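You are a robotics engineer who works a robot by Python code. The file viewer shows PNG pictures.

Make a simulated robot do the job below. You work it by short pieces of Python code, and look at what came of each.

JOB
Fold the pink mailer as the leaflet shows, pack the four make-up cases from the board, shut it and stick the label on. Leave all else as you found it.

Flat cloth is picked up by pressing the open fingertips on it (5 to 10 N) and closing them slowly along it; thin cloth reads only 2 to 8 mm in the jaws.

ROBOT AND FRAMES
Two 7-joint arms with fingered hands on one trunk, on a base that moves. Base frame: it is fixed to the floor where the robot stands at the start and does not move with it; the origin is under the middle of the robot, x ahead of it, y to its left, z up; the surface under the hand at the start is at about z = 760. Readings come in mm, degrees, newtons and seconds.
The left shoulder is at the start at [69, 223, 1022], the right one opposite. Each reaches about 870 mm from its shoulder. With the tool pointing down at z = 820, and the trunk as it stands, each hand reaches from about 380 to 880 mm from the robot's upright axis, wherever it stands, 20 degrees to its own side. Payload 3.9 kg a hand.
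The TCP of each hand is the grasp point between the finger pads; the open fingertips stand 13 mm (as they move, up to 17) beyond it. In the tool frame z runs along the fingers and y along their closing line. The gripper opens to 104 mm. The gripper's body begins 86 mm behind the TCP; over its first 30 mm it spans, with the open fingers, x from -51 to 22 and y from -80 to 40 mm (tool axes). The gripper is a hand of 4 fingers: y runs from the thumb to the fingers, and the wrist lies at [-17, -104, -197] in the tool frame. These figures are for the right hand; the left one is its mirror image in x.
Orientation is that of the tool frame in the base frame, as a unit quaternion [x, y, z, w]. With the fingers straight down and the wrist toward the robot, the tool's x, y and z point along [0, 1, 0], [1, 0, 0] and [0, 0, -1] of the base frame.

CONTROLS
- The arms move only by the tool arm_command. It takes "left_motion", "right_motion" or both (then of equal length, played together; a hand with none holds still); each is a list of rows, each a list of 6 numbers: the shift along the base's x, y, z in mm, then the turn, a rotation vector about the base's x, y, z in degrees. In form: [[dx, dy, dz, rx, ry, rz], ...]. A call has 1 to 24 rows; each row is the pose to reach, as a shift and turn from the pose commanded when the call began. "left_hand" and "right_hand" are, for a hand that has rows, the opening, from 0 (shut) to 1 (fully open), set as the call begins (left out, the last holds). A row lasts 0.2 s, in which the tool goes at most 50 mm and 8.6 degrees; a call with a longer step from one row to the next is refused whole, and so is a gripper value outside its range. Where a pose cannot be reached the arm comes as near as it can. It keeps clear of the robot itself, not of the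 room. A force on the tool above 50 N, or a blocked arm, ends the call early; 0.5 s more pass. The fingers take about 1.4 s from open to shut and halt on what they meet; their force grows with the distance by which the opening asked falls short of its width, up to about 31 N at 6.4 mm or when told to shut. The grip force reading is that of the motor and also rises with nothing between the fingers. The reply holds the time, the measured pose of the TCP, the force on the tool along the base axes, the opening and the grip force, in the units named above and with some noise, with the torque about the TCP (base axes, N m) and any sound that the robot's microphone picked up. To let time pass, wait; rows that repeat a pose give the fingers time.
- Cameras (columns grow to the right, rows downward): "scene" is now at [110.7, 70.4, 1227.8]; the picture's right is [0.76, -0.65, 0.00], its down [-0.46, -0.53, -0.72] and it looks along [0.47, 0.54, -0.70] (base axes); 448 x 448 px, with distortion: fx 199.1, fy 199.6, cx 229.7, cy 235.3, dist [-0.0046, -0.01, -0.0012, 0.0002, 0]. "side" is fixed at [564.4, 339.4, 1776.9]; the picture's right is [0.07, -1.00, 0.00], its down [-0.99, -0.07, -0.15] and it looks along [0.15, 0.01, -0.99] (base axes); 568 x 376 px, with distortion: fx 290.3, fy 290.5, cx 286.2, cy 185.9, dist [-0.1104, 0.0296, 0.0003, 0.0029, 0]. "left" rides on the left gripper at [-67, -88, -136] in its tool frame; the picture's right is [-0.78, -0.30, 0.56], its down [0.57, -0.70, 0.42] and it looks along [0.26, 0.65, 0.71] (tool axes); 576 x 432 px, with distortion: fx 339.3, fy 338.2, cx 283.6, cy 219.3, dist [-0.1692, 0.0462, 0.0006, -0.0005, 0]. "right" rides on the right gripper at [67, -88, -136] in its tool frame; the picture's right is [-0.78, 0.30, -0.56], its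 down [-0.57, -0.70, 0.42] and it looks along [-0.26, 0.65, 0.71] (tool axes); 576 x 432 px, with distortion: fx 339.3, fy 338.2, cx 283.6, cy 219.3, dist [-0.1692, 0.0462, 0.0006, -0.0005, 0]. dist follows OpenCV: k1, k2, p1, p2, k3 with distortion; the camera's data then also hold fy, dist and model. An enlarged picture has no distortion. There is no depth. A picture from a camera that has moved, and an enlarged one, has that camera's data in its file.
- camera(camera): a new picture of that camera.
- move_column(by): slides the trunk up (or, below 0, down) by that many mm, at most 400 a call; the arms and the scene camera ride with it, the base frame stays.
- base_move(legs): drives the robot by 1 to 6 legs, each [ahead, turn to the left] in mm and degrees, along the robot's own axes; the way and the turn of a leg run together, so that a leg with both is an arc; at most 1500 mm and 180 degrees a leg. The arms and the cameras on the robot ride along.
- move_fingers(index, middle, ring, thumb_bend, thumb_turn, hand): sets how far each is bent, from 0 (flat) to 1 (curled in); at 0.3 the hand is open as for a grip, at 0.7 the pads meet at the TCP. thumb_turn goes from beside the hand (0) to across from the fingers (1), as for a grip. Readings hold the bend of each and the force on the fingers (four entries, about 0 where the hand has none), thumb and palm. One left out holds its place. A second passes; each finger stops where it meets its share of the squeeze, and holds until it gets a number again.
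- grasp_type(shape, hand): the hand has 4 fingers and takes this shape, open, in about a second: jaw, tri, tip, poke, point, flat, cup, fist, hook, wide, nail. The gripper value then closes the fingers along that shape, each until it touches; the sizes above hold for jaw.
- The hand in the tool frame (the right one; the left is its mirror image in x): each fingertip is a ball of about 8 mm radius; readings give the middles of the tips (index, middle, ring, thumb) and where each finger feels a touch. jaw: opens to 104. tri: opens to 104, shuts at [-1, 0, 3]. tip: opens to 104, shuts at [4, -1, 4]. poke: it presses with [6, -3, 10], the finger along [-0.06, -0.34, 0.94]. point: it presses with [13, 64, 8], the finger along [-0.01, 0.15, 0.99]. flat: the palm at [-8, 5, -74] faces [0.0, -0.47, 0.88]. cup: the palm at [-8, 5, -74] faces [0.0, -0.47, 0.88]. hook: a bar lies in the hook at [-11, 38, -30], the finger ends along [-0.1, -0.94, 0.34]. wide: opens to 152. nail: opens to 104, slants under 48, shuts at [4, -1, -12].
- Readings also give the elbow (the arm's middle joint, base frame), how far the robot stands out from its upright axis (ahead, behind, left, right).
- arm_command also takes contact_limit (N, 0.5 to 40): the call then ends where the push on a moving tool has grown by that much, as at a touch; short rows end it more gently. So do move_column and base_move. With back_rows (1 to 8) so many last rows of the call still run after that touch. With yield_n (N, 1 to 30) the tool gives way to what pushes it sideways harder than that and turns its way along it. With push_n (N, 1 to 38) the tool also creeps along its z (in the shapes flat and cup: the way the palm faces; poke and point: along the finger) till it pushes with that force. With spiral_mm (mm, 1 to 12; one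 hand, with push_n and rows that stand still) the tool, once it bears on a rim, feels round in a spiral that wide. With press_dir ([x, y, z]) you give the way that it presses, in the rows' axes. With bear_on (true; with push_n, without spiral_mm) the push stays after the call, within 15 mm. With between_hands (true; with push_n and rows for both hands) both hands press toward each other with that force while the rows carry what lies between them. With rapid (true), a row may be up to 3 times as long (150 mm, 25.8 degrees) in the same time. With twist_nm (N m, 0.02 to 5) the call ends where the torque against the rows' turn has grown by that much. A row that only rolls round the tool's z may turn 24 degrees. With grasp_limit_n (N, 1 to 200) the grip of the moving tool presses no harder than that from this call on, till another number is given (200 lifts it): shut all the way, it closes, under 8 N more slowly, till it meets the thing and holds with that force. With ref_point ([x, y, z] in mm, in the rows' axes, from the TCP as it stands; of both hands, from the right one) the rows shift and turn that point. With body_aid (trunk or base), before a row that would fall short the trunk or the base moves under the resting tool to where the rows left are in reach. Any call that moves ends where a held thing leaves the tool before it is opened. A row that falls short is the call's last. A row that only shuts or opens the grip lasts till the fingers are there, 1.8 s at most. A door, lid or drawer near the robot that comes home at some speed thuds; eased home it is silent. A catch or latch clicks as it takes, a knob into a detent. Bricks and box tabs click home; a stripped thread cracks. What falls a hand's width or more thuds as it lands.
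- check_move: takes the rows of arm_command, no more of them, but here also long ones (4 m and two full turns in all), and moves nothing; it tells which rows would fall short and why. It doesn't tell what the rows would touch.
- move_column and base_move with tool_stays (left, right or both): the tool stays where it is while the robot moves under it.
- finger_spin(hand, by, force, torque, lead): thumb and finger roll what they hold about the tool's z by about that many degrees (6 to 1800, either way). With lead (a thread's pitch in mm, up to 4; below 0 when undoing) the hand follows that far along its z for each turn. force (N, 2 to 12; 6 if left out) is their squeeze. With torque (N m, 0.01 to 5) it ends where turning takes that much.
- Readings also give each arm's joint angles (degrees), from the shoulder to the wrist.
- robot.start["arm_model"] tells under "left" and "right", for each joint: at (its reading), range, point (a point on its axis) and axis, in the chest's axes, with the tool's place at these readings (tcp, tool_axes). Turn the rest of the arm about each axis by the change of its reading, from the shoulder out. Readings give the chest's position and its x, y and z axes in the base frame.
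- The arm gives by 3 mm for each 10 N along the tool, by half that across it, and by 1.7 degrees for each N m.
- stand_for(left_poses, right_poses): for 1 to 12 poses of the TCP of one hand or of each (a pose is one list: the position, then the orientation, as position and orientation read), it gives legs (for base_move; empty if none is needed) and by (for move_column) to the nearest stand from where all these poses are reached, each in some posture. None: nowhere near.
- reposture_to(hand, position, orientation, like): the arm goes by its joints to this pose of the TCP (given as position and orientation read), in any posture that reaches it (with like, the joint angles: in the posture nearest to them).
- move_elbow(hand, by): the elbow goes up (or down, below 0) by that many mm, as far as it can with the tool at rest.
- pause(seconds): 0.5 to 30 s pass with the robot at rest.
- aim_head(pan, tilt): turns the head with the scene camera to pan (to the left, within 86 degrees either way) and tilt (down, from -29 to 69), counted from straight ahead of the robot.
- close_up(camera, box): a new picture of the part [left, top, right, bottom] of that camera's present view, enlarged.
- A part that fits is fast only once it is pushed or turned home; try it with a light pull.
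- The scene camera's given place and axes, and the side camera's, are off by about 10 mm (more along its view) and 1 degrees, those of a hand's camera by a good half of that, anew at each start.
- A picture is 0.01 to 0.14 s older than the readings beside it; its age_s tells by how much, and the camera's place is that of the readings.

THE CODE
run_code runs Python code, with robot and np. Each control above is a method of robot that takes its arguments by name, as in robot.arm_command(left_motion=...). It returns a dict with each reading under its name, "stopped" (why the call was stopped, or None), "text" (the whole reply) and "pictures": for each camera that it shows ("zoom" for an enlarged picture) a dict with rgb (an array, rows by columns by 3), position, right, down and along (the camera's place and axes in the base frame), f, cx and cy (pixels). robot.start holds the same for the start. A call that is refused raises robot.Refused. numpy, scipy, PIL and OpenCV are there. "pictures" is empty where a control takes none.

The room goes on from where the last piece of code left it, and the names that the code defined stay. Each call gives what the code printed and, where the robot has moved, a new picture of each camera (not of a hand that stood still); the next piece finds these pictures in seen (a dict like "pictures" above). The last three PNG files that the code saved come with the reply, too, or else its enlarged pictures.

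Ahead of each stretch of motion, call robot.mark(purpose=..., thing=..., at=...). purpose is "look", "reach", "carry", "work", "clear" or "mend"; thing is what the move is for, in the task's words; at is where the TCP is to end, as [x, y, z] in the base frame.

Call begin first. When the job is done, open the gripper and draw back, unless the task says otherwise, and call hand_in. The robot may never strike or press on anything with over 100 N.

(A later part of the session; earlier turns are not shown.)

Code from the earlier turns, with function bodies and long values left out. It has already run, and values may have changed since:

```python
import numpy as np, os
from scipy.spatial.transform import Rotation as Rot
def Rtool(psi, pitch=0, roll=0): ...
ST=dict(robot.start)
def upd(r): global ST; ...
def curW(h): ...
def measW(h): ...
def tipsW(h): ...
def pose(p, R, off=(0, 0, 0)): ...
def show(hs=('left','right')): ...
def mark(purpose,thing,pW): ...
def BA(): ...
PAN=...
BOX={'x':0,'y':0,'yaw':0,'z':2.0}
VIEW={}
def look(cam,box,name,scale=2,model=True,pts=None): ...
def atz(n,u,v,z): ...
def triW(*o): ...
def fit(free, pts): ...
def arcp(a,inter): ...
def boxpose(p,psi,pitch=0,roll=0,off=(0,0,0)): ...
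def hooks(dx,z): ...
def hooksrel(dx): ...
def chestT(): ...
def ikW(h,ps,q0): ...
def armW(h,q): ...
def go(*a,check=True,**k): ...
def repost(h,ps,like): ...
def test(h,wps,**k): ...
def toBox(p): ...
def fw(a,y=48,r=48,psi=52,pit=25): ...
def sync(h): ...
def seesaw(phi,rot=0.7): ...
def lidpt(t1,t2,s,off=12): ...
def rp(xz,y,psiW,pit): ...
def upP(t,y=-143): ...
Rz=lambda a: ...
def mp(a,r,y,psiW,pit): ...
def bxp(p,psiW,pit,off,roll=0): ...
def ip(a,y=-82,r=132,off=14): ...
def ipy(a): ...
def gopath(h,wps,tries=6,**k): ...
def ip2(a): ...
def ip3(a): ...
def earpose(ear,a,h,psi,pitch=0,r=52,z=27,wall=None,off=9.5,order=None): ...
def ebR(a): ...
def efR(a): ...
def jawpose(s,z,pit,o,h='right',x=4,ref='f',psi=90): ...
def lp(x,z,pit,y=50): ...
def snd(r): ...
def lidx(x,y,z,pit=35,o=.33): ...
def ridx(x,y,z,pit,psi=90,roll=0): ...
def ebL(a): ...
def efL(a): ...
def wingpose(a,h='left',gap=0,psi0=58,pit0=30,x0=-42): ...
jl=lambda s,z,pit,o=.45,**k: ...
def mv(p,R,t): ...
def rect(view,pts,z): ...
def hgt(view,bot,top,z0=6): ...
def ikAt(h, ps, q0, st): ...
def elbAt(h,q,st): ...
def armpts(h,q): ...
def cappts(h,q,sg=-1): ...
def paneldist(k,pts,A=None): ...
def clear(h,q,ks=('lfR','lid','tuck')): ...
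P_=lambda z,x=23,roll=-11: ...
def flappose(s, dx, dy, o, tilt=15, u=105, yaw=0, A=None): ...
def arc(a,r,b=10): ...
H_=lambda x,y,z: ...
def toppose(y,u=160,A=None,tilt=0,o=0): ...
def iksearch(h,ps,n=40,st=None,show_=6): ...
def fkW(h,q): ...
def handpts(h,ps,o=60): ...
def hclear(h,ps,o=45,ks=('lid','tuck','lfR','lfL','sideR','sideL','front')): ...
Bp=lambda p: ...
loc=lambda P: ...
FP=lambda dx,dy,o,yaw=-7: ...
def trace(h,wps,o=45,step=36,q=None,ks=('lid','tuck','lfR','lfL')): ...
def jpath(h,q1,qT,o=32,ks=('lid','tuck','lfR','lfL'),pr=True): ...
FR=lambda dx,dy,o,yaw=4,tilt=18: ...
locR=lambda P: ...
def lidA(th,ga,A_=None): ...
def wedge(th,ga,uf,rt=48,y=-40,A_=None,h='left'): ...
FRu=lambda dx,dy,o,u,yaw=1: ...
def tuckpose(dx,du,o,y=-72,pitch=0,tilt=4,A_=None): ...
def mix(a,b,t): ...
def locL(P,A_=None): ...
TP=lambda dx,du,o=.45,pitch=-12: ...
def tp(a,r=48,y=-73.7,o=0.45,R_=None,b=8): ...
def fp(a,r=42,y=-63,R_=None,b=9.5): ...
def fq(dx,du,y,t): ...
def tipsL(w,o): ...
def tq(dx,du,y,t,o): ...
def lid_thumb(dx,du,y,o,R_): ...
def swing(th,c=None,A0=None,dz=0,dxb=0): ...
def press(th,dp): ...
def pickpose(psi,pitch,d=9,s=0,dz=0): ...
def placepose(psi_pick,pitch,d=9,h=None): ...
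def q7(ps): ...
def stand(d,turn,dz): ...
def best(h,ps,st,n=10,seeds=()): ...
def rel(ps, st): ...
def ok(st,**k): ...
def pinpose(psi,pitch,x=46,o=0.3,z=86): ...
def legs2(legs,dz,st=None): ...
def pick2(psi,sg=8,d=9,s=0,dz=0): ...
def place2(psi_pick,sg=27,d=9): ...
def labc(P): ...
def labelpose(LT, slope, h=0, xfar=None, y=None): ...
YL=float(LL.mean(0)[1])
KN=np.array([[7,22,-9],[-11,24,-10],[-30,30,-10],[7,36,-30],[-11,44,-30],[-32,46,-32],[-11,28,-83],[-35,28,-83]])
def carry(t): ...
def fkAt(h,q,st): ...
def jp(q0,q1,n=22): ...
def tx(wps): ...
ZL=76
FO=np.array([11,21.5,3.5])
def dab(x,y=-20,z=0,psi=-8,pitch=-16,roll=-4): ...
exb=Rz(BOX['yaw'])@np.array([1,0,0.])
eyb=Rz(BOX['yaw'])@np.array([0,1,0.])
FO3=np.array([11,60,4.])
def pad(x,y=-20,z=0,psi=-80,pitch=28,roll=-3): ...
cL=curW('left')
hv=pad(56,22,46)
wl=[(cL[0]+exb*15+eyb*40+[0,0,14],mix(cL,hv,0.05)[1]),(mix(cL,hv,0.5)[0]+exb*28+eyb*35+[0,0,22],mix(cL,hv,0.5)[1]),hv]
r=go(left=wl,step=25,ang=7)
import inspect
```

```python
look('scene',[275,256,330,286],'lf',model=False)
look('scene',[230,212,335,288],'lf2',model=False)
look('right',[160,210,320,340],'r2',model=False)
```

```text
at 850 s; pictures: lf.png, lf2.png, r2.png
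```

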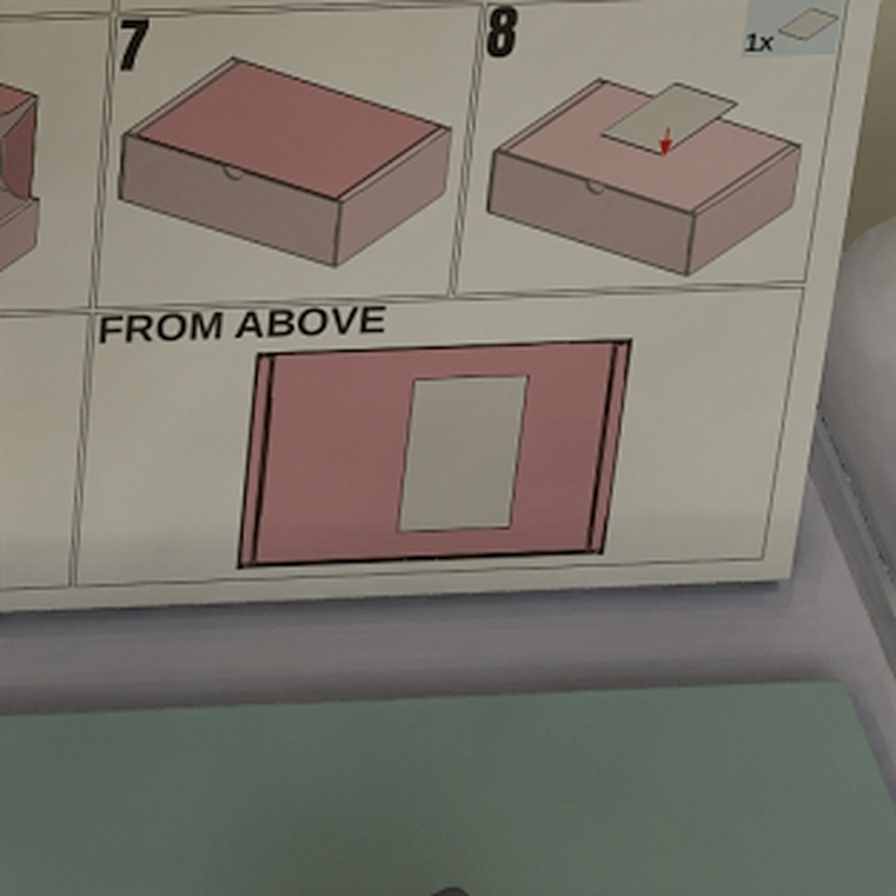

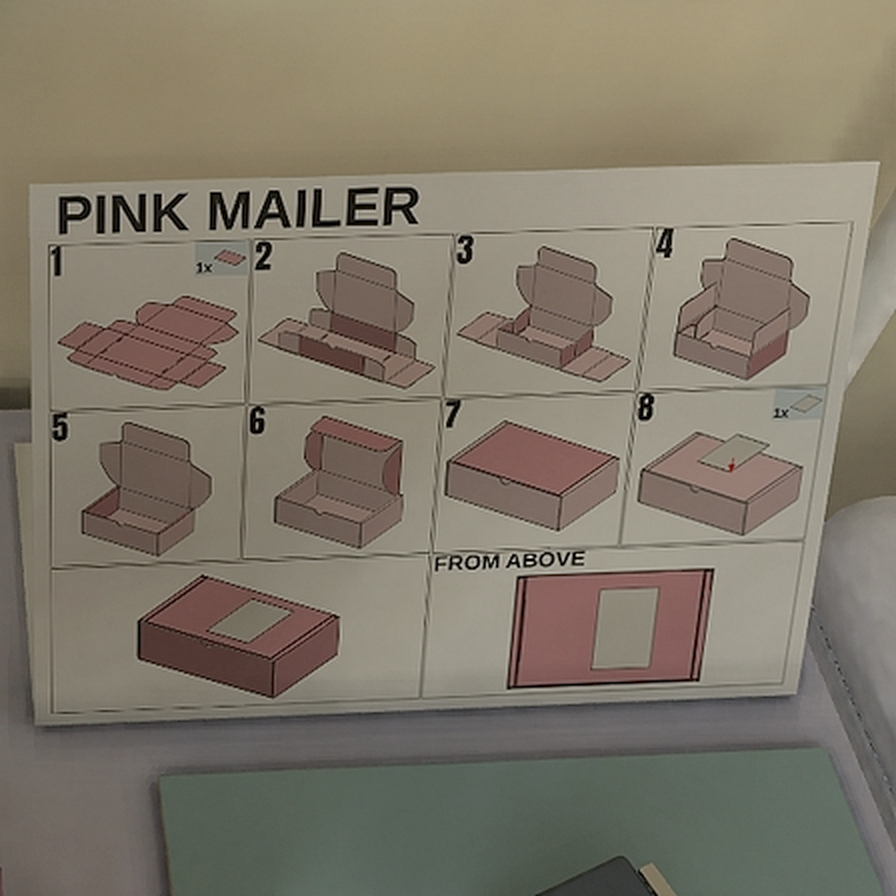

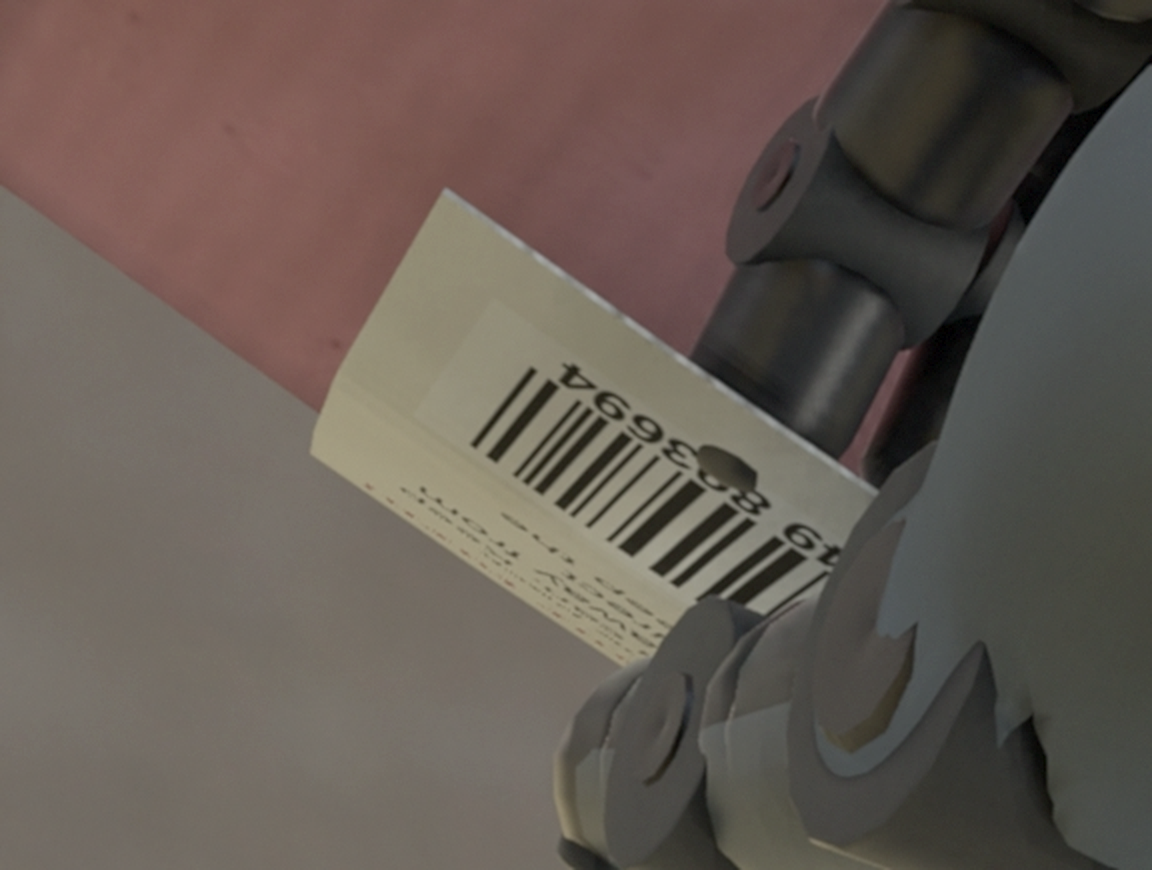

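```python
print(KN, FO3, FO)
print(toBox(triW(('a',757,532),('b',606,564),('r2',445,188))[0]).round(1),triW(('a',757,532),('b',606,564),('r2',445,188))[1])
nr=np.array([-36.3,-54.5,147.8]);nl=np.array([-40.8,21.2,149.8]);fr=np.array([62.7,-48.8,94.])
print('len',np.linalg.norm(fr-nr))
for z in (128,131,134,137,140):
    q=toBox(atz('r2',333,383,z)); print(z,q.round(1),np.linalg.norm(q-nr).round(1),np.linalg.norm(q-fr).round(1))
for z in (146,148,150): print(toBox(atz('r2',445,188,z)).round(1))
p,R=measW('right');print(p,R.round(3),curW('right')[0]);print([toBox(t).round(1) for t in tipsW('right')])
print(np.round((tipsW('right')-p)@R,1))
print([ (j['range']) for j in robot.start['arm_model']['right']['joints']] if 'joints' in robot.start['arm_model']['right'] else robot.start['arm_model']['right'])
```

```text
[[  7  22  -9]
 [-11  24 -10]
 [-30  30 -10]
 [  7  36 -30]
 [-11  44 -30]
 [-32  46 -32]
 [-11  28 -83]
 [-35  28 -83]] [11. 60.  4.] [11.  21.5  3.5]
[-36.1 -54.8 145.5] [0.3 0.9 0.7]
len 112.81812797595961
128 [  8.5 -53.2 128. ] 49.0 64.1
131 [  5.  -53.2 131. ] 44.6 68.7
134 [  1.5 -53.2 134. ] 40.3 73.2
137 [ -2.  -53.2 137. ] 36.0 77.8
140 [ -5.5 -53.2 140. ] 31.8 82.4
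[-36.9 -55.4 146. ]
[-38.8 -55.4 148. ]
[-40.8 -55.4 150. ]
[ -39.2 -115.8  130.7] [[-0.  -0.2  1. ]
 [-1.  -0.1 -0. ]
 [ 0.1 -1.  -0.2]] [ -40.5 -115.4  128.8]
[array([-29.1, -28.1, 135.2]), array([-29.5,  -9.6, 133.7]), array([-25.3,   6.7, 112.3]), array([-14.6, -16.5, 163.3])]
[[  7.2  -2.6  -4.5]
 [-11.2  -3.2  -6.6]
 [-30.6  14.5   0.2]
 [ -1.5 -34.5   2.1]]
{'at': [96.19, 40.16, -67.64, 81.45, -111.77, 82.51, -118.03], 'range': [[-66.0, 170.0], [-23.0, 147.0], [-147.0, 147.0], [2.0, 144.0], [-164.0, 164.0], [-115.0, 115.0], [-172.0, 172.0]], 'point': [[69.8, -153.7, 0.1], [90.3, -216.5, 21.8], [169.7, -246.3, 40.0], [364.4, -287.9, 87.0], [439.1, -206.8, 111.8], [500.1, 25.0, 120.0], [533.2, 25.0, 76.1]], 'axis': [[0.0, -0.9554, 0.2954], [0.1079, -0.2937, -0.9498], [0.9153, -0.3436, 0.2102], [-0.2475, -0.0678, 0.9665], [0.4504, 0.8752, 0.1767], [-0.7049, 0.4701, -0.5312], [0.6019, 0.0003, -0.7985]], 'slides': [False, False, False, False, False, False, False], 'tcp': [604.6, 41.9, -76.5], 'tool_axes': [[-0.0001, 1.0, 0.0003], [1.0, 0.0001, 0.0002], [0.0002, 0.0003, -1.0]]}
at 850 s; pictures: none, as the robot has not moved
```

```python
sync('left');sync('right')
p0,R0=measW('right')
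nr=np.array([-36.2,-54.7,146.5]);nl=np.array([-40.7,21.1,148.5]);h1=np.array([-0.3,-53.0,135.4])
e2=nl-nr;e2/=np.linalg.norm(e2);e1=h1-nr;e1-=e2*(e1@e2);e1/=np.linalg.norm(e1)
Mb=np.c_[e1,e2,np.cross(e1,e2)];print(Mb.round(3))
MT=R0.T@Rz(BOX['yaw'])@Mb; NT=R0.T@(Bp((nr+nl)/2)-p0); print(NT)
def strip(th,h,x,y=YL,yaw=0):
    s=np.radians(th);a=np.array([np.cos(s),0,-np.sin(s)]);b=np.array([0,1.,0])
    R=Rz(BOX['yaw']+yaw)@np.c_[a,b,np.cross(a,b)]@MT.T
    return pose(Bp((x,y,ZL+h)),R,NT)
K2=np.vstack([KN,(tipsW('right')-p0)@R0])
WP=[(22,71,-37,-18.5,1.0),(29,67,-35,YL,0),(36,62,-38,YL,0),(43,57,-40,YL,0),(50,52,-39,YL,0),(58,45.5,-37,YL,0)]
for w in WP:
    p,R=strip(*w);K=np.array([toBox(k) for k in p+K2@R.T]);print(w,p.round(1),(K[:,2]-ZL).round(0),K[-1].round(0))
print(tx([strip(*w) for w in WP]))
```

```text
[[ 1.  -0.1  0.3]
 [ 0.1  1.  -0. ]
 [-0.3  0.   1. ]]
[ -1.4 -13.6 -17.5]
(22, 71, -37, -18.5, 1.0) [ -39.2 -118.6  129.3] [37. 32. 23. 30. 19. 14. 50. 45. 58. 56. 34. 85.] [-12. -19. 161.]
(29, 67, -35, -20.169574737548828, 0) [ -39.5 -120.5  124. ] [33. 28. 19. 29. 19. 14. 55. 50. 54. 51. 29. 78.] [ -8. -21. 154.]
(36, 62, -38, -20.169574737548828, 0) [ -44.8 -120.8  117.9] [30. 25. 16. 29. 18. 13. 59. 54. 48. 46. 23. 69.] [-10. -21. 145.]
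(43, 57, -40, -20.169574737548828, 0) [ -49.3 -121.1  112.2] [26. 22. 13. 29. 19. 14. 63. 58. 42. 40. 19. 61.] [-12. -21. 137.]
(50, 52, -39, -20.169574737548828, 0) [ -50.9 -121.2  106.8] [24. 19. 11. 29. 20. 15. 68. 62. 37. 35. 14. 52.] [-10. -21. 128.]
(58, 45.5, -37, -20.169574737548828, 0) [ -51.9 -121.3  100.2] [20. 16.  8. 29. 20. 16. 71. 66. 31. 29.  9. 42.] [ -9. -21. 118.]
right hand would fall short: row 5, 6 (row 5: the arm would meet the robot's body; short by 4.0 mm and 5.0 degrees; another posture of the arm reaches the last pose; with body_aid the robot looks for a place from which the rows are in reach)
right fingertips at the last pose, as now bent (base frame): [[529.0, 331.0, 869.0], [518.0, 343.0, 864.0], [501.0, 353.0, 844.0], [549.0, 352.0, 876.0]]
at 850 s; pictures: scene, side
```

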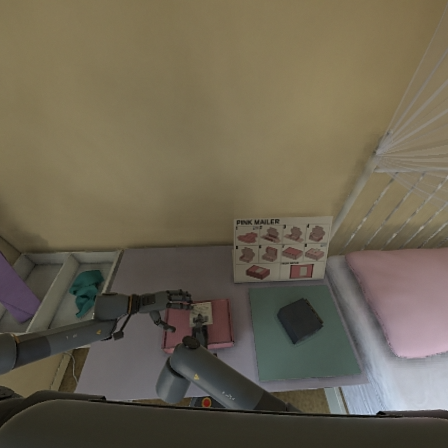

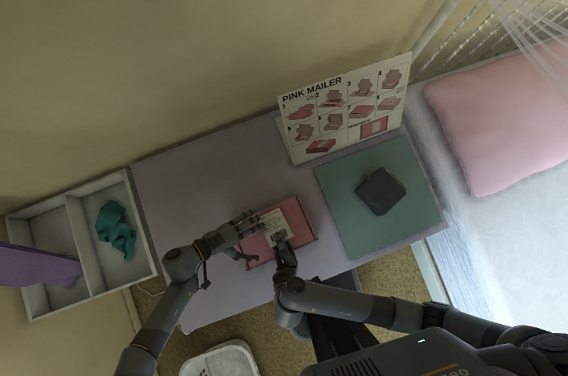

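```python
W4=[strip(*w) for w in [(22,71,-37,-18.5,1.0),(29,67,-35,YL,0),(36,62.5,-38,YL,0),(43,58,-40,YL,0)]]
mark('carry','label',W4[-1][0])
r=go(right=W4,step=4,ang=2.5,contact_limit=3);print(r['stopped'])
look('side',[245,190,310,255],'a',model=False)
look('scene',[172,286,232,346],'b',model=False)
look('right',[130,180,330,340],'r2',model=False)
```

```text
>> ['right_touch: [[7.4, -8.8, -3.8], -, -, -]']
right W [ -51.4 -120.9  112.3] cmd [ -49.3 -121.1  113.2] F [-0.4 -0.   0.2] w 18.3 ff [0.9, 0.0, 0.0, 0.0, 0.1, 0.1] q [  6.  -5. -57.  85. 164.  94.  51.] elb [-289.4 -377.9  344.5]
   tipsW [[-52.2, -126.9, 117.8], [-54.7, -108.6, 116.4], [-60.8, -93.5, 94.7], [-28.2, -113.7, 136.9]] bend [0.75, 0.76, 0.65, 0.6, 1.0]
None
at 853 s; pictures: scene, right, side, a.png, b.png, r2.png
```

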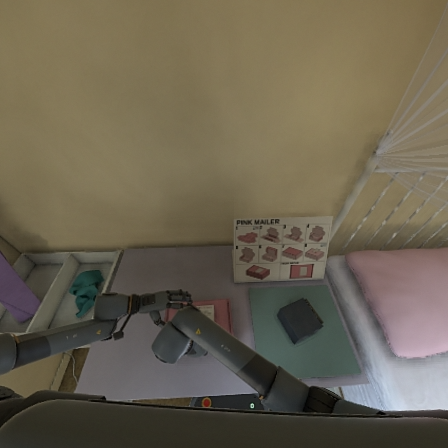

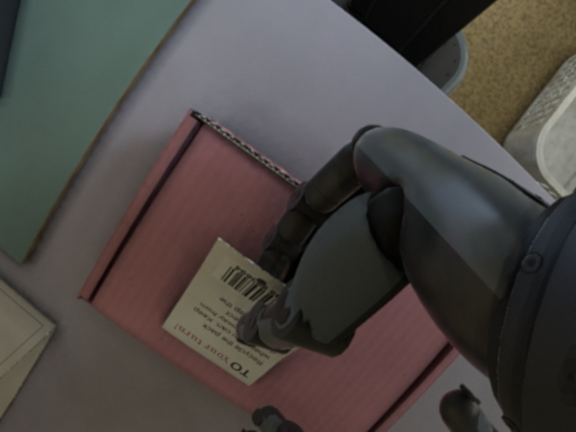

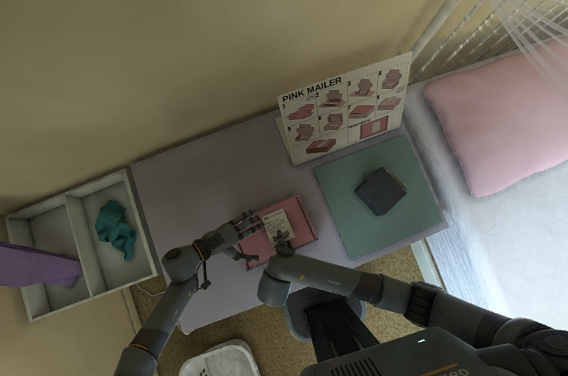

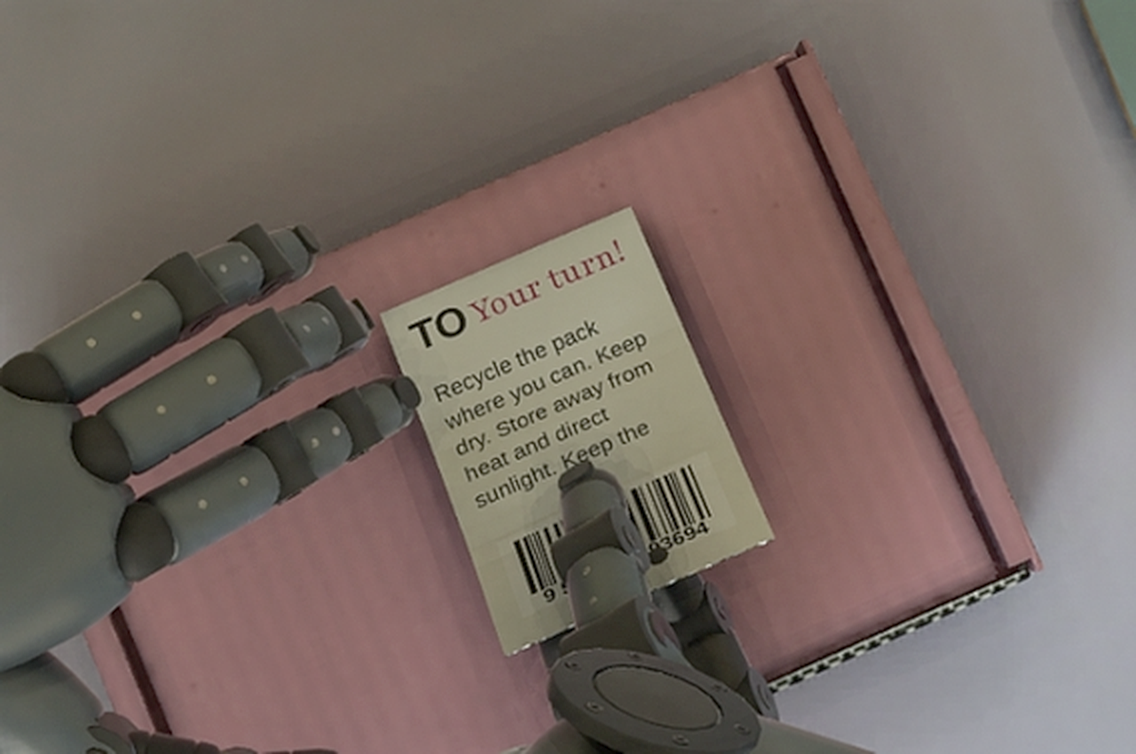

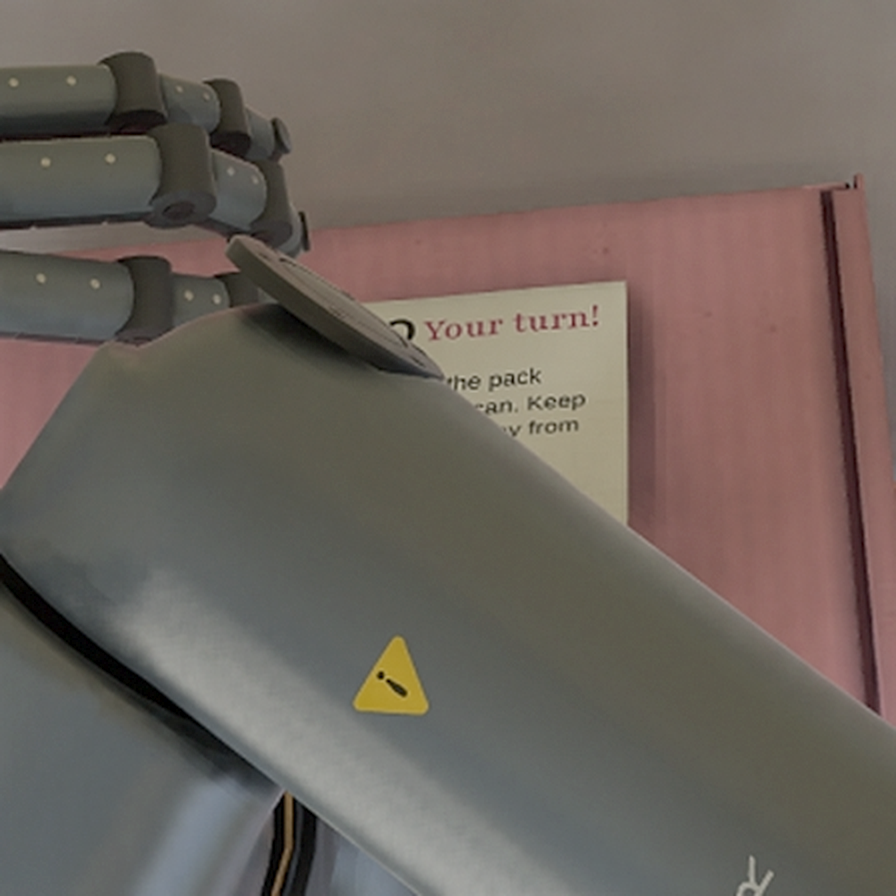

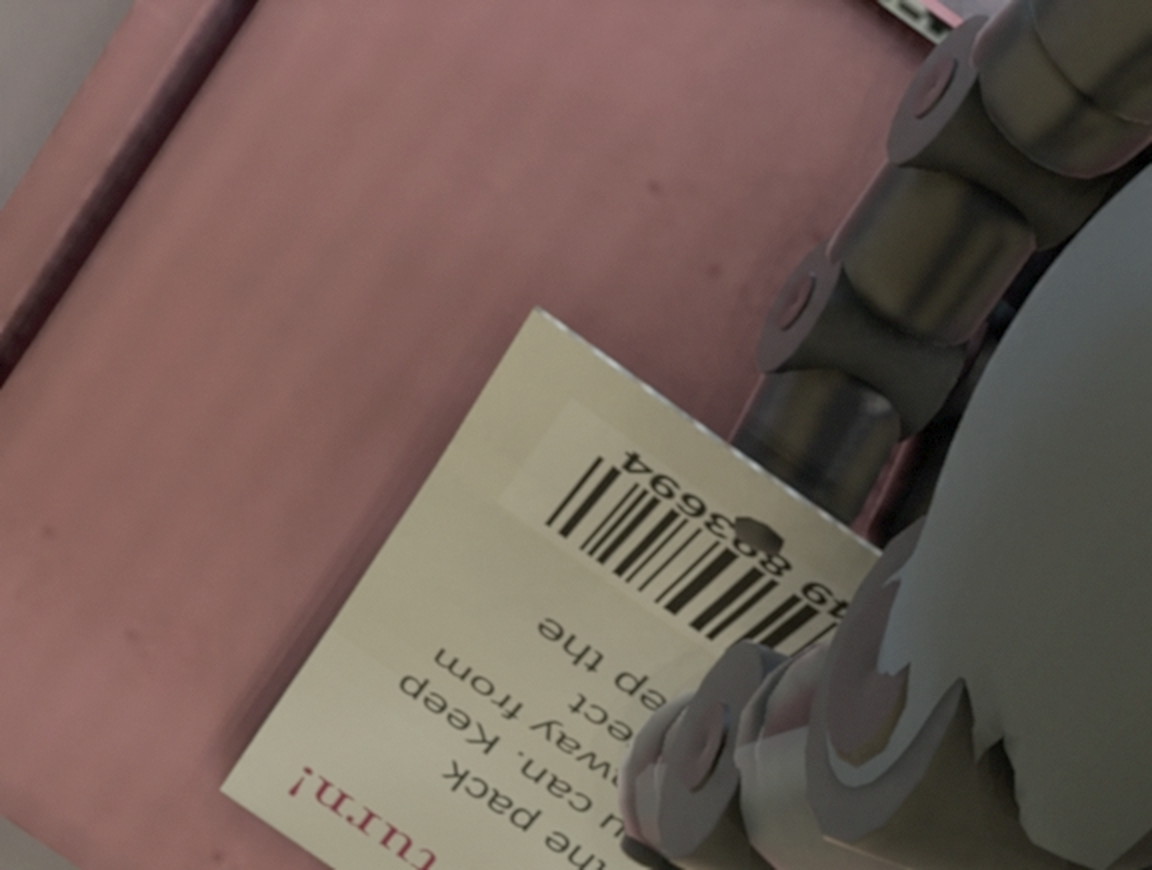

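```python
for nm,o in [('fr',[('a',632,207),('b',625,282),('r2',221,789)]),('nr',[('a',774,540),('r2',537,307)])]:
    X,e=triW(*o);print(nm,toBox(X).round(1),e)
for nm,(u,v) in dict(fr=(632,207),fl=(381,313)).items(): print(nm,toBox(atz('a',u,v,77)).round(1))
print('nl',toBox(atz('a',506,656,131)).round(1))
# box references in the same view
for nm,(u,v) in dict(backR=(807,42),frontR=(1042,568),back1=(340,242),back2=(770,64),front1=(780,690),front2=(1028,575),gapR=(782,66),gapL=(118,612)).items(): print(nm,toBox(atz('a',u,v,78)).round(1))
print({k:PAN[k][2] for k in PAN if k in('lid',)})
```

```text
fr [ 56.7 -60.1  74.8] [0.3 1.7 1.5]
nr [-40.7 -59.1 131.1] [0.7 0.7]
fr [ 56.7 -60.2  77. ]
fl [57.5 15.5 77. ]
nl [-39.9  17.  131. ]
backR [  79.5 -123.8   78. ]
frontR [ -79.6 -124.2   78. ]
back1 [80.2 18.3 78. ]
back2 [  78.  -111.8   78. ]
front1 [-80.8 -44.7  78. ]
front2 [ -79.8 -119.8   78. ]
gapR [  76.1 -114.6   78. ]
gapL [ 11.1 113.3  78. ]
{'lid': [(154, -113), (308, -113), (308, 113), (154, 113)]}
at 853 s; pictures: none, as the robot has not moved
```

```python
mark('carry','label',curW('right')[0])
r=robot.move_fingers(hand='right',index=0.66,middle=0.66);upd(r);show(['right'])
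look('side',[245,190,310,255],'a',model=False)
look('scene',[172,286,232,346],'b',model=False)
look('right',[130,180,330,340],'r2',model=False)
```

```text
right W [ -51.3 -120.7  112.5] cmd [ -49.3 -121.1  113.2] F [ 0.2  0.4 -0.6] w 27.8 ff [0.7, 0.0, 0.0, 0.0, 0.1, 0.0] q [  6.  -5. -57.  85. 164.  94.  52.] elb [-289.4 -377.9  344.5]
   tipsW [[-54.7, -130.2, 106.2], [-56.7, -112.5, 100.3], [-60.6, -93.3, 94.9], [-28.5, -113.9, 135.3]] bend [0.71, 0.69, 0.65, 0.6, 1.0]
at 854 s; pictures: scene, right, side, a.png, b.png, r2.png
```

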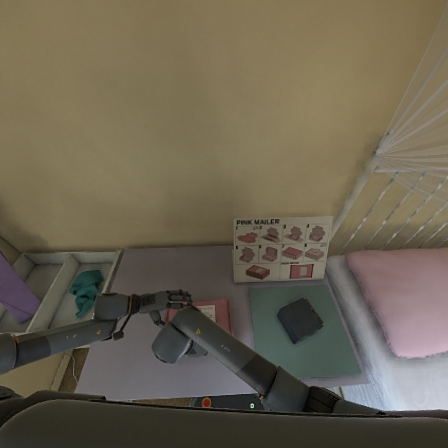

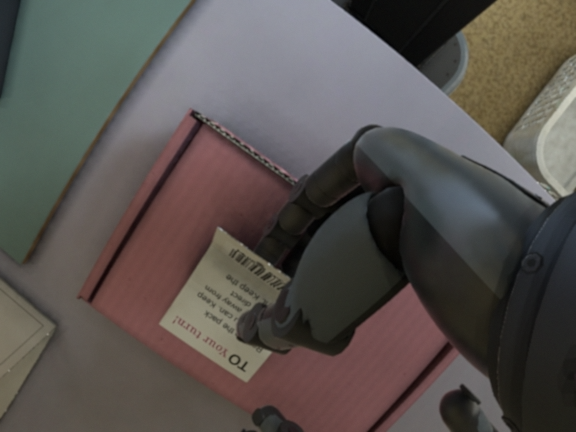

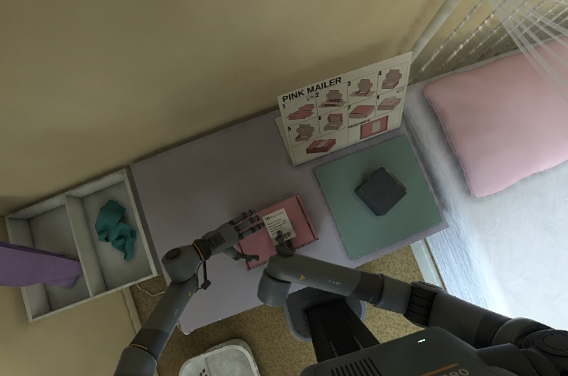

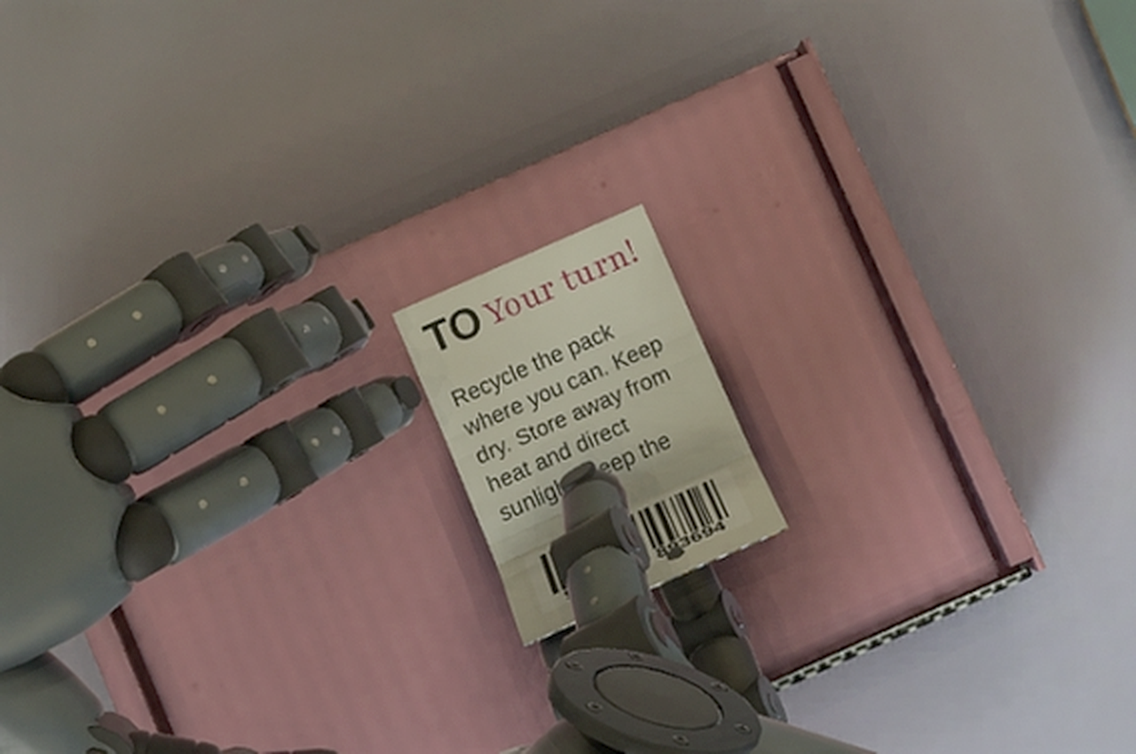

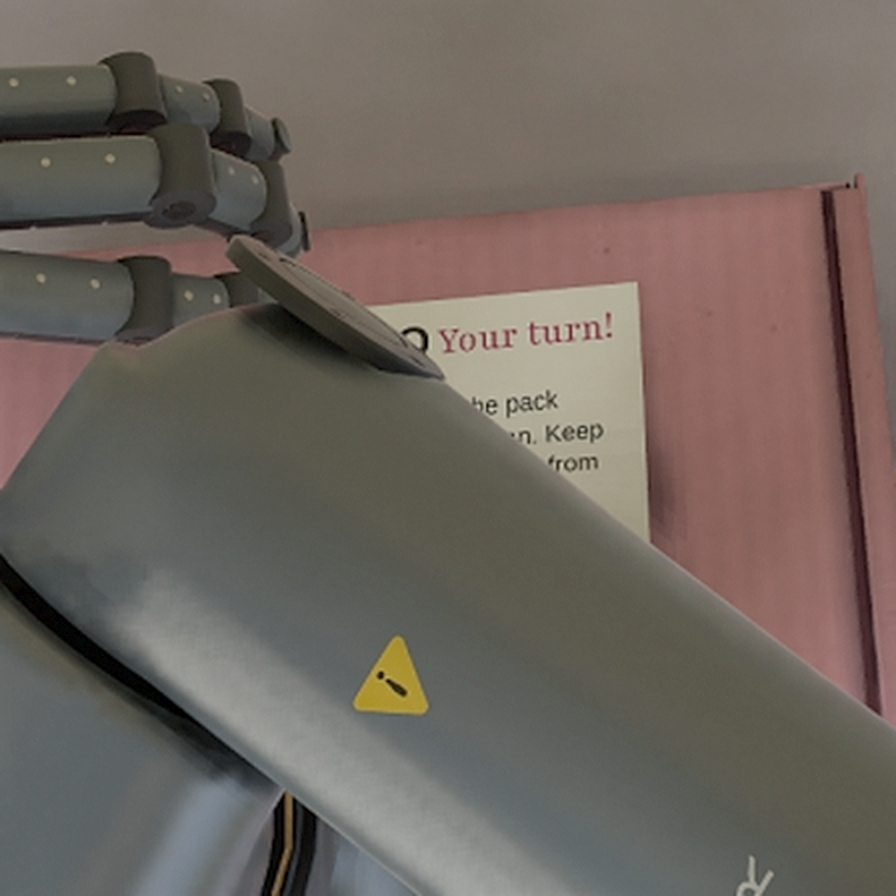

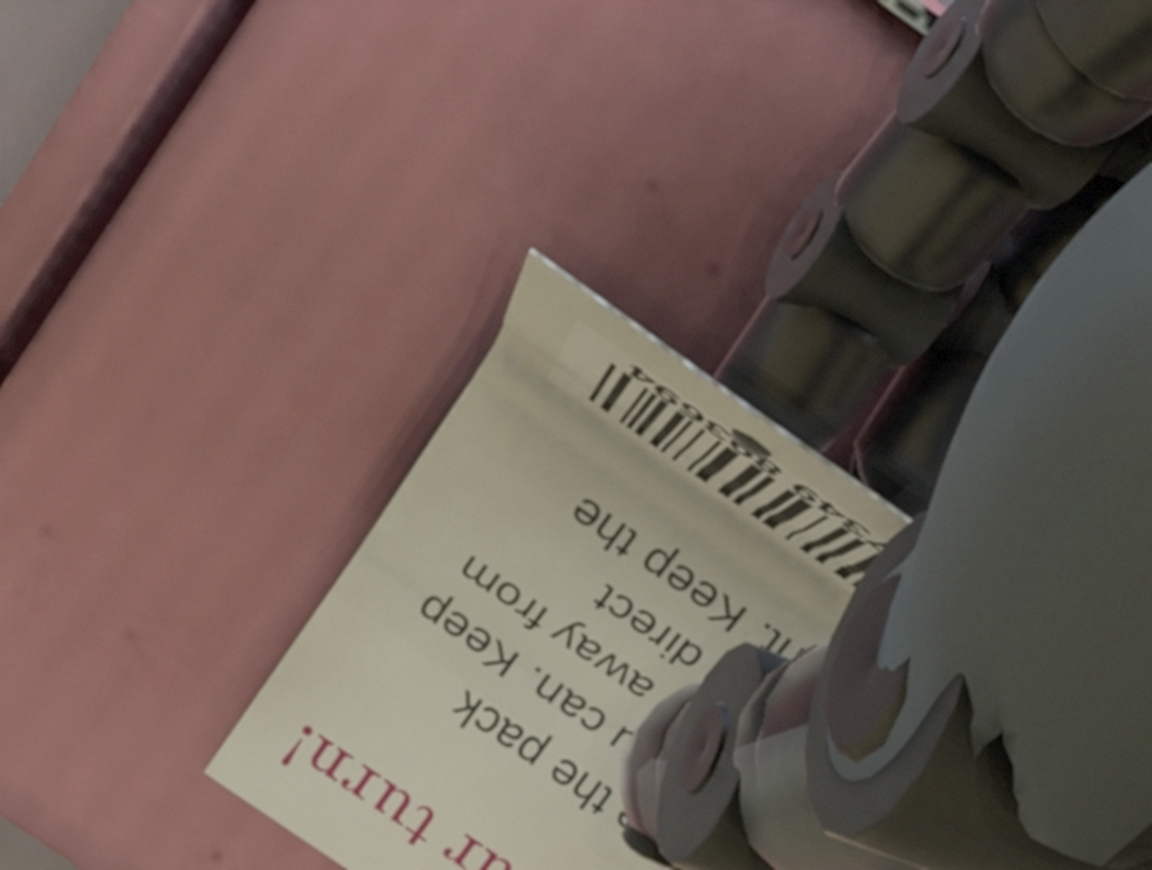

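```python
for nm,o in [('fr',[('a',642,205),('b',637,282),('r2',204,772)]),('nr',[('a',789,527),('r2',531,248)])]:
    X,e=triW(*o);print(nm,toBox(X).round(1),e)
for nm,(u,v) in dict(fr=(642,205),fl=(393,312)).items(): print(nm,toBox(atz('a',u,v,77)).round(1))
print('nl',toBox(atz('a',524,646,120)).round(1))
for nm,(u,v) in dict(backR=(808,40),frontR=(1044,567),gapR=(783,65),gapL=(119,612)).items(): print(nm,toBox(atz('a',u,v,78)).round(1))
print(ST['right_touch'] if 'right_touch' in r else None, r['text'][-900:])
```

```text
fr [ 56.1 -63.2  75. ] [0.1 1.6 1.7]
nr [-40.  -64.4 114.5] [0.6 0.6]
fr [ 56.1 -63.   77. ]
fl [56.5 12.3 77. ]
nl [-39.9  12.4 120. ]
backR [  79.9 -124.3   78. ]
frontR [ -79.6 -124.8   78. ]
gapR [  76.2 -115.    78. ]
gapL [ 11. 113.  78.]
[[8.2, 2.8, 4.2], None, None, None] 13.6, 615.0, 1237.6]
right_position: [526.9, 333.9, 872.5]
right_orientation: [0.777, -0.45, 0.314, -0.308]
right_contact_force: [0.0, 0.4, -0.6]
right_mean force: [-0.04, 0.08, 0.14]
right_ft_torque: [0.03, 0.0, 0.01]
right_gripper_width: 27.8
right_finger_force: 0.0
right_shape: fingers
right_bend: [0.71, 0.69, 0.65, 0.6, 1.0]
right_finger forces: [0.7, 0.0, 0.0, 0.0, 0.1, 0.0]
right_fingertips: [[8.0, 8.6, 2.3], [-10.6, 11.3, 2.3], [-30.6, 14.5, 0.2], [-1.5, -32.8, 3.0]]
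right_touch: [[8.2, 2.8, 4.2], -, -, -]
right_joint angles: [6.5, -5.2, -56.9, 84.8, 163.9, 93.5, 51.5]
right_elbow: [409.4, 3.7, 1104.5]
trunk travel left (down, up): [-839.0, 101.0]
robot x, y, heading: [239.8, 127.5, 18.9]
stands out: [455.0, 242.0, 535.0, 284.0]
chest position: [241.2, 129.5, 1385.2]
chest axes: [[0.9455, 0.3257, -0.0001], [-0.3257, 0.9455, -0.0003], [0.0, 0.0003, 1.0]]
head pan, tilt: [3.0, 48.1]
at 854 s; pictures: none, as the robot has not moved
```

```python
pl,Rl=measW('left');TL=(tipsW('left')-pl)@Rl;print(TL.round(1),[toBox(t).round(0) for t in tipsW('left')])
for a in [(44,-14,14),(44,-14,0),(44,-20,0),(20,-20,0),(0,-20,0),(-30,-20,0),(-45,-20,0)]:
    p,R=pad(*a);print(a,[toBox(t).round(0).tolist() for t in p+TL@R.T])
pr,Rr=curW('right');d=Rz(BOX['yaw'])@np.array([0.7,4.5,0])
print(tx([(pr+d,Rr)]))
```

```text
[[-11.4  59.6   3.4]
 [ 10.5  60.4   3.9]
 [ 35.   60.2   0.5]
 [-84.6  22.  -56.7]] [array([ 33.,  21., 129.]), array([ 55.,  24., 128.]), array([ 79.,  30., 130.]), array([-48.,  68., 168.])]
(44, -14, 14) [[66.0, -11.0, 94.0], [44.0, -14.0, 98.0], [20.0, -13.0, 101.0], [135.0, 63.0, 102.0]]
(44, -14, 0) [[66.0, -11.0, 80.0], [44.0, -14.0, 84.0], [20.0, -13.0, 87.0], [135.0, 63.0, 88.0]]
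(44, -20, 0) [[66.0, -17.0, 80.0], [44.0, -20.0, 84.0], [20.0, -19.0, 87.0], [135.0, 57.0, 88.0]]
(20, -20, 0) [[42.0, -17.0, 80.0], [20.0, -20.0, 84.0], [-4.0, -19.0, 87.0], [111.0, 57.0, 88.0]]
(0, -20, 0) [[22.0, -17.0, 80.0], [0.0, -20.0, 84.0], [-24.0, -19.0, 87.0], [91.0, 57.0, 88.0]]
(-30, -20, 0) [[-8.0, -17.0, 80.0], [-30.0, -20.0, 84.0], [-54.0, -19.0, 87.0], [61.0, 57.0, 88.0]]
(-45, -20, 0) [[-23.0, -17.0, 80.0], [-45.0, -20.0, 84.0], [-69.0, -19.0, 87.0], [46.0, 57.0, 88.0]]
every row is in reach
right fingertips at the last pose, as now bent (base frame): [[527.0, 330.0, 867.0], [518.0, 344.0, 859.0], [506.0, 360.0, 854.0], [544.0, 354.0, 895.0]]
at 854 s; pictures: scene, side
```

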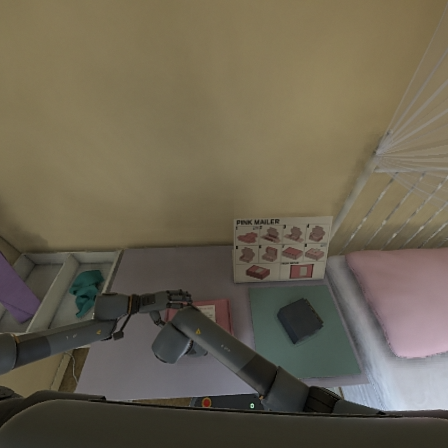

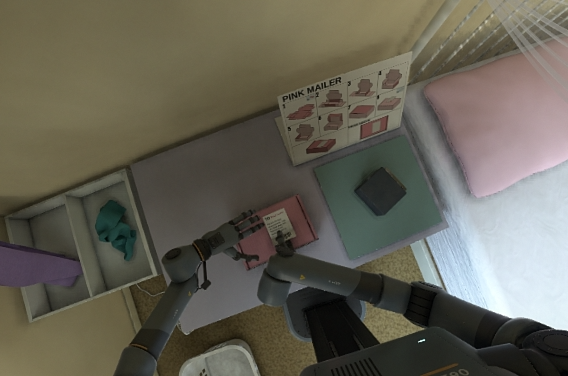

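```python
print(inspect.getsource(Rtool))
import types
mine={'p0','R0','nr','nl','fr','h1','e1','e2','Mb','MT','NT','K2','WP','W4','K','w','pl','Rl','TL','pr','Rr','d','X','e','o','q','z','u','v','a','b','nm','fn','p','R','strip','mine','types'}
def names(c):
    s=set(c.co_names)
    for k in c.co_consts:
        if isinstance(k,types.CodeType): s|=names(k)
    return s
for k_,f_ in list(globals().items()):
    if isinstance(f_,types.FunctionType) and f_.__globals__ is globals():
        n_=names(f_.__code__)&mine
        if n_: print(k_,n_)
```

```text
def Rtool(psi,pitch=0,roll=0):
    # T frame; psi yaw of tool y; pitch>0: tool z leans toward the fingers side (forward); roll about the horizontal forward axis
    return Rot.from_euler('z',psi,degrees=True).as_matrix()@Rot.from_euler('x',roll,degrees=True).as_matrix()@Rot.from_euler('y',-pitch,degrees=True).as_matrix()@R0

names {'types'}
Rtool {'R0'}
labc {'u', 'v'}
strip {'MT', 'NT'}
at 854 s; pictures: none, as the robot has not moved
```

```python
R0=np.array([[0,1,0],[1,0,0],[0,0,-1.]])
p,R=pad(56,22,46);print(p-pl,np.degrees(Rot.from_matrix(R@Rl.T).magnitude()))
for a in [(44,-14,14),(44,-14,0),(44,-20,0),(20,-20,0),(0,-20,0),(-30,-20,0),(-45,-20,0)]:
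    p,R=pad(*a);print(a,[toBox(t).round(0).tolist() for t in p+TL@R.T])
```

```text
[ 1.1 -2.1  2.3] 0.44445641539569375
(44, -14, 14) [[22.0, -17.0, 100.0], [44.0, -14.0, 98.0], [68.0, -8.0, 100.0], [-59.0, 31.0, 139.0]]
(44, -14, 0) [[22.0, -17.0, 86.0], [44.0, -14.0, 84.0], [68.0, -8.0, 86.0], [-59.0, 31.0, 125.0]]
(44, -20, 0) [[22.0, -23.0, 86.0], [44.0, -20.0, 84.0], [68.0, -14.0, 86.0], [-59.0, 25.0, 125.0]]
(20, -20, 0) [[-2.0, -23.0, 86.0], [20.0, -20.0, 84.0], [44.0, -14.0, 86.0], [-83.0, 25.0, 125.0]]
(0, -20, 0) [[-22.0, -23.0, 86.0], [-0.0, -20.0, 84.0], [24.0, -14.0, 86.0], [-103.0, 25.0, 125.0]]
(-30, -20, 0) [[-52.0, -23.0, 86.0], [-30.0, -20.0, 84.0], [-6.0, -14.0, 86.0], [-133.0, 25.0, 125.0]]
(-45, -20, 0) [[-67.0, -23.0, 86.0], [-45.0, -20.0, 84.0], [-21.0, -14.0, 86.0], [-148.0, 25.0, 125.0]]
at 854 s; pictures: none, as the robot has not moved
```

```python
sync('left')
mark('reach','label',pad(44,-15,12)[0])
pr,Rr=curW('right');d=Rz(BOX['yaw'])@np.array([0.7,4.5,0])
r=go(left=[pad(48,0,30),pad(44,-15,12)],right=[(pr+d*0.6,Rr),(pr+d,Rr)],step=12,ang=5);print(r['stopped'])
look('side',[245,190,310,255],'a',model=False)
look('scene',[172,286,232,346],'b',model=False)
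look('right',[130,200,350,420],'r2',model=False)
```

```text
>> ['right_touch: [[8.6, 3.7, 7.0], -, -, -]']
left W [  2.8 -55.9  72.6] cmd [  3.8 -54.1  72. ] F [-0.6 -0.7  0.3] w 85.9 ff [0.0, 0.0, 0.1, 0.0, 0.1, 0.1] q [ 12.  57. -71.  78.  -7.  39.  37.] elb [-227.4  239.1  448.4]
   tipsW [[5.8, -111.1, 98.0], [27.3, -106.8, 96.8], [50.8, -99.2, 98.5], [-78.0, -68.4, 137.2]] bend [0.3, 0.3, 0.3, 0.76, 0.0]
right W [ -50.  -116.5  112.9] cmd [ -48.9 -116.6  113.2] F [-0.5 -0.7  0. ] w 27.8 ff [0.5, 0.1, 0.1, 0.0, 0.0, 0.0] q [  7.  -6. -57.  84. 164.  93.  52.] elb [-288.4 -370.6  342.9]
   tipsW [[-51.9, -126.3, 105.8], [-55.0, -109.5, 98.3], [-59.3, -89.2, 95.3], [-27.1, -109.8, 135.7]] bend [0.69, 0.66, 0.65, 0.58, 1.0]
None
at 856 s; pictures: scene, right, left, side, a.png, b.png, r2.png
```

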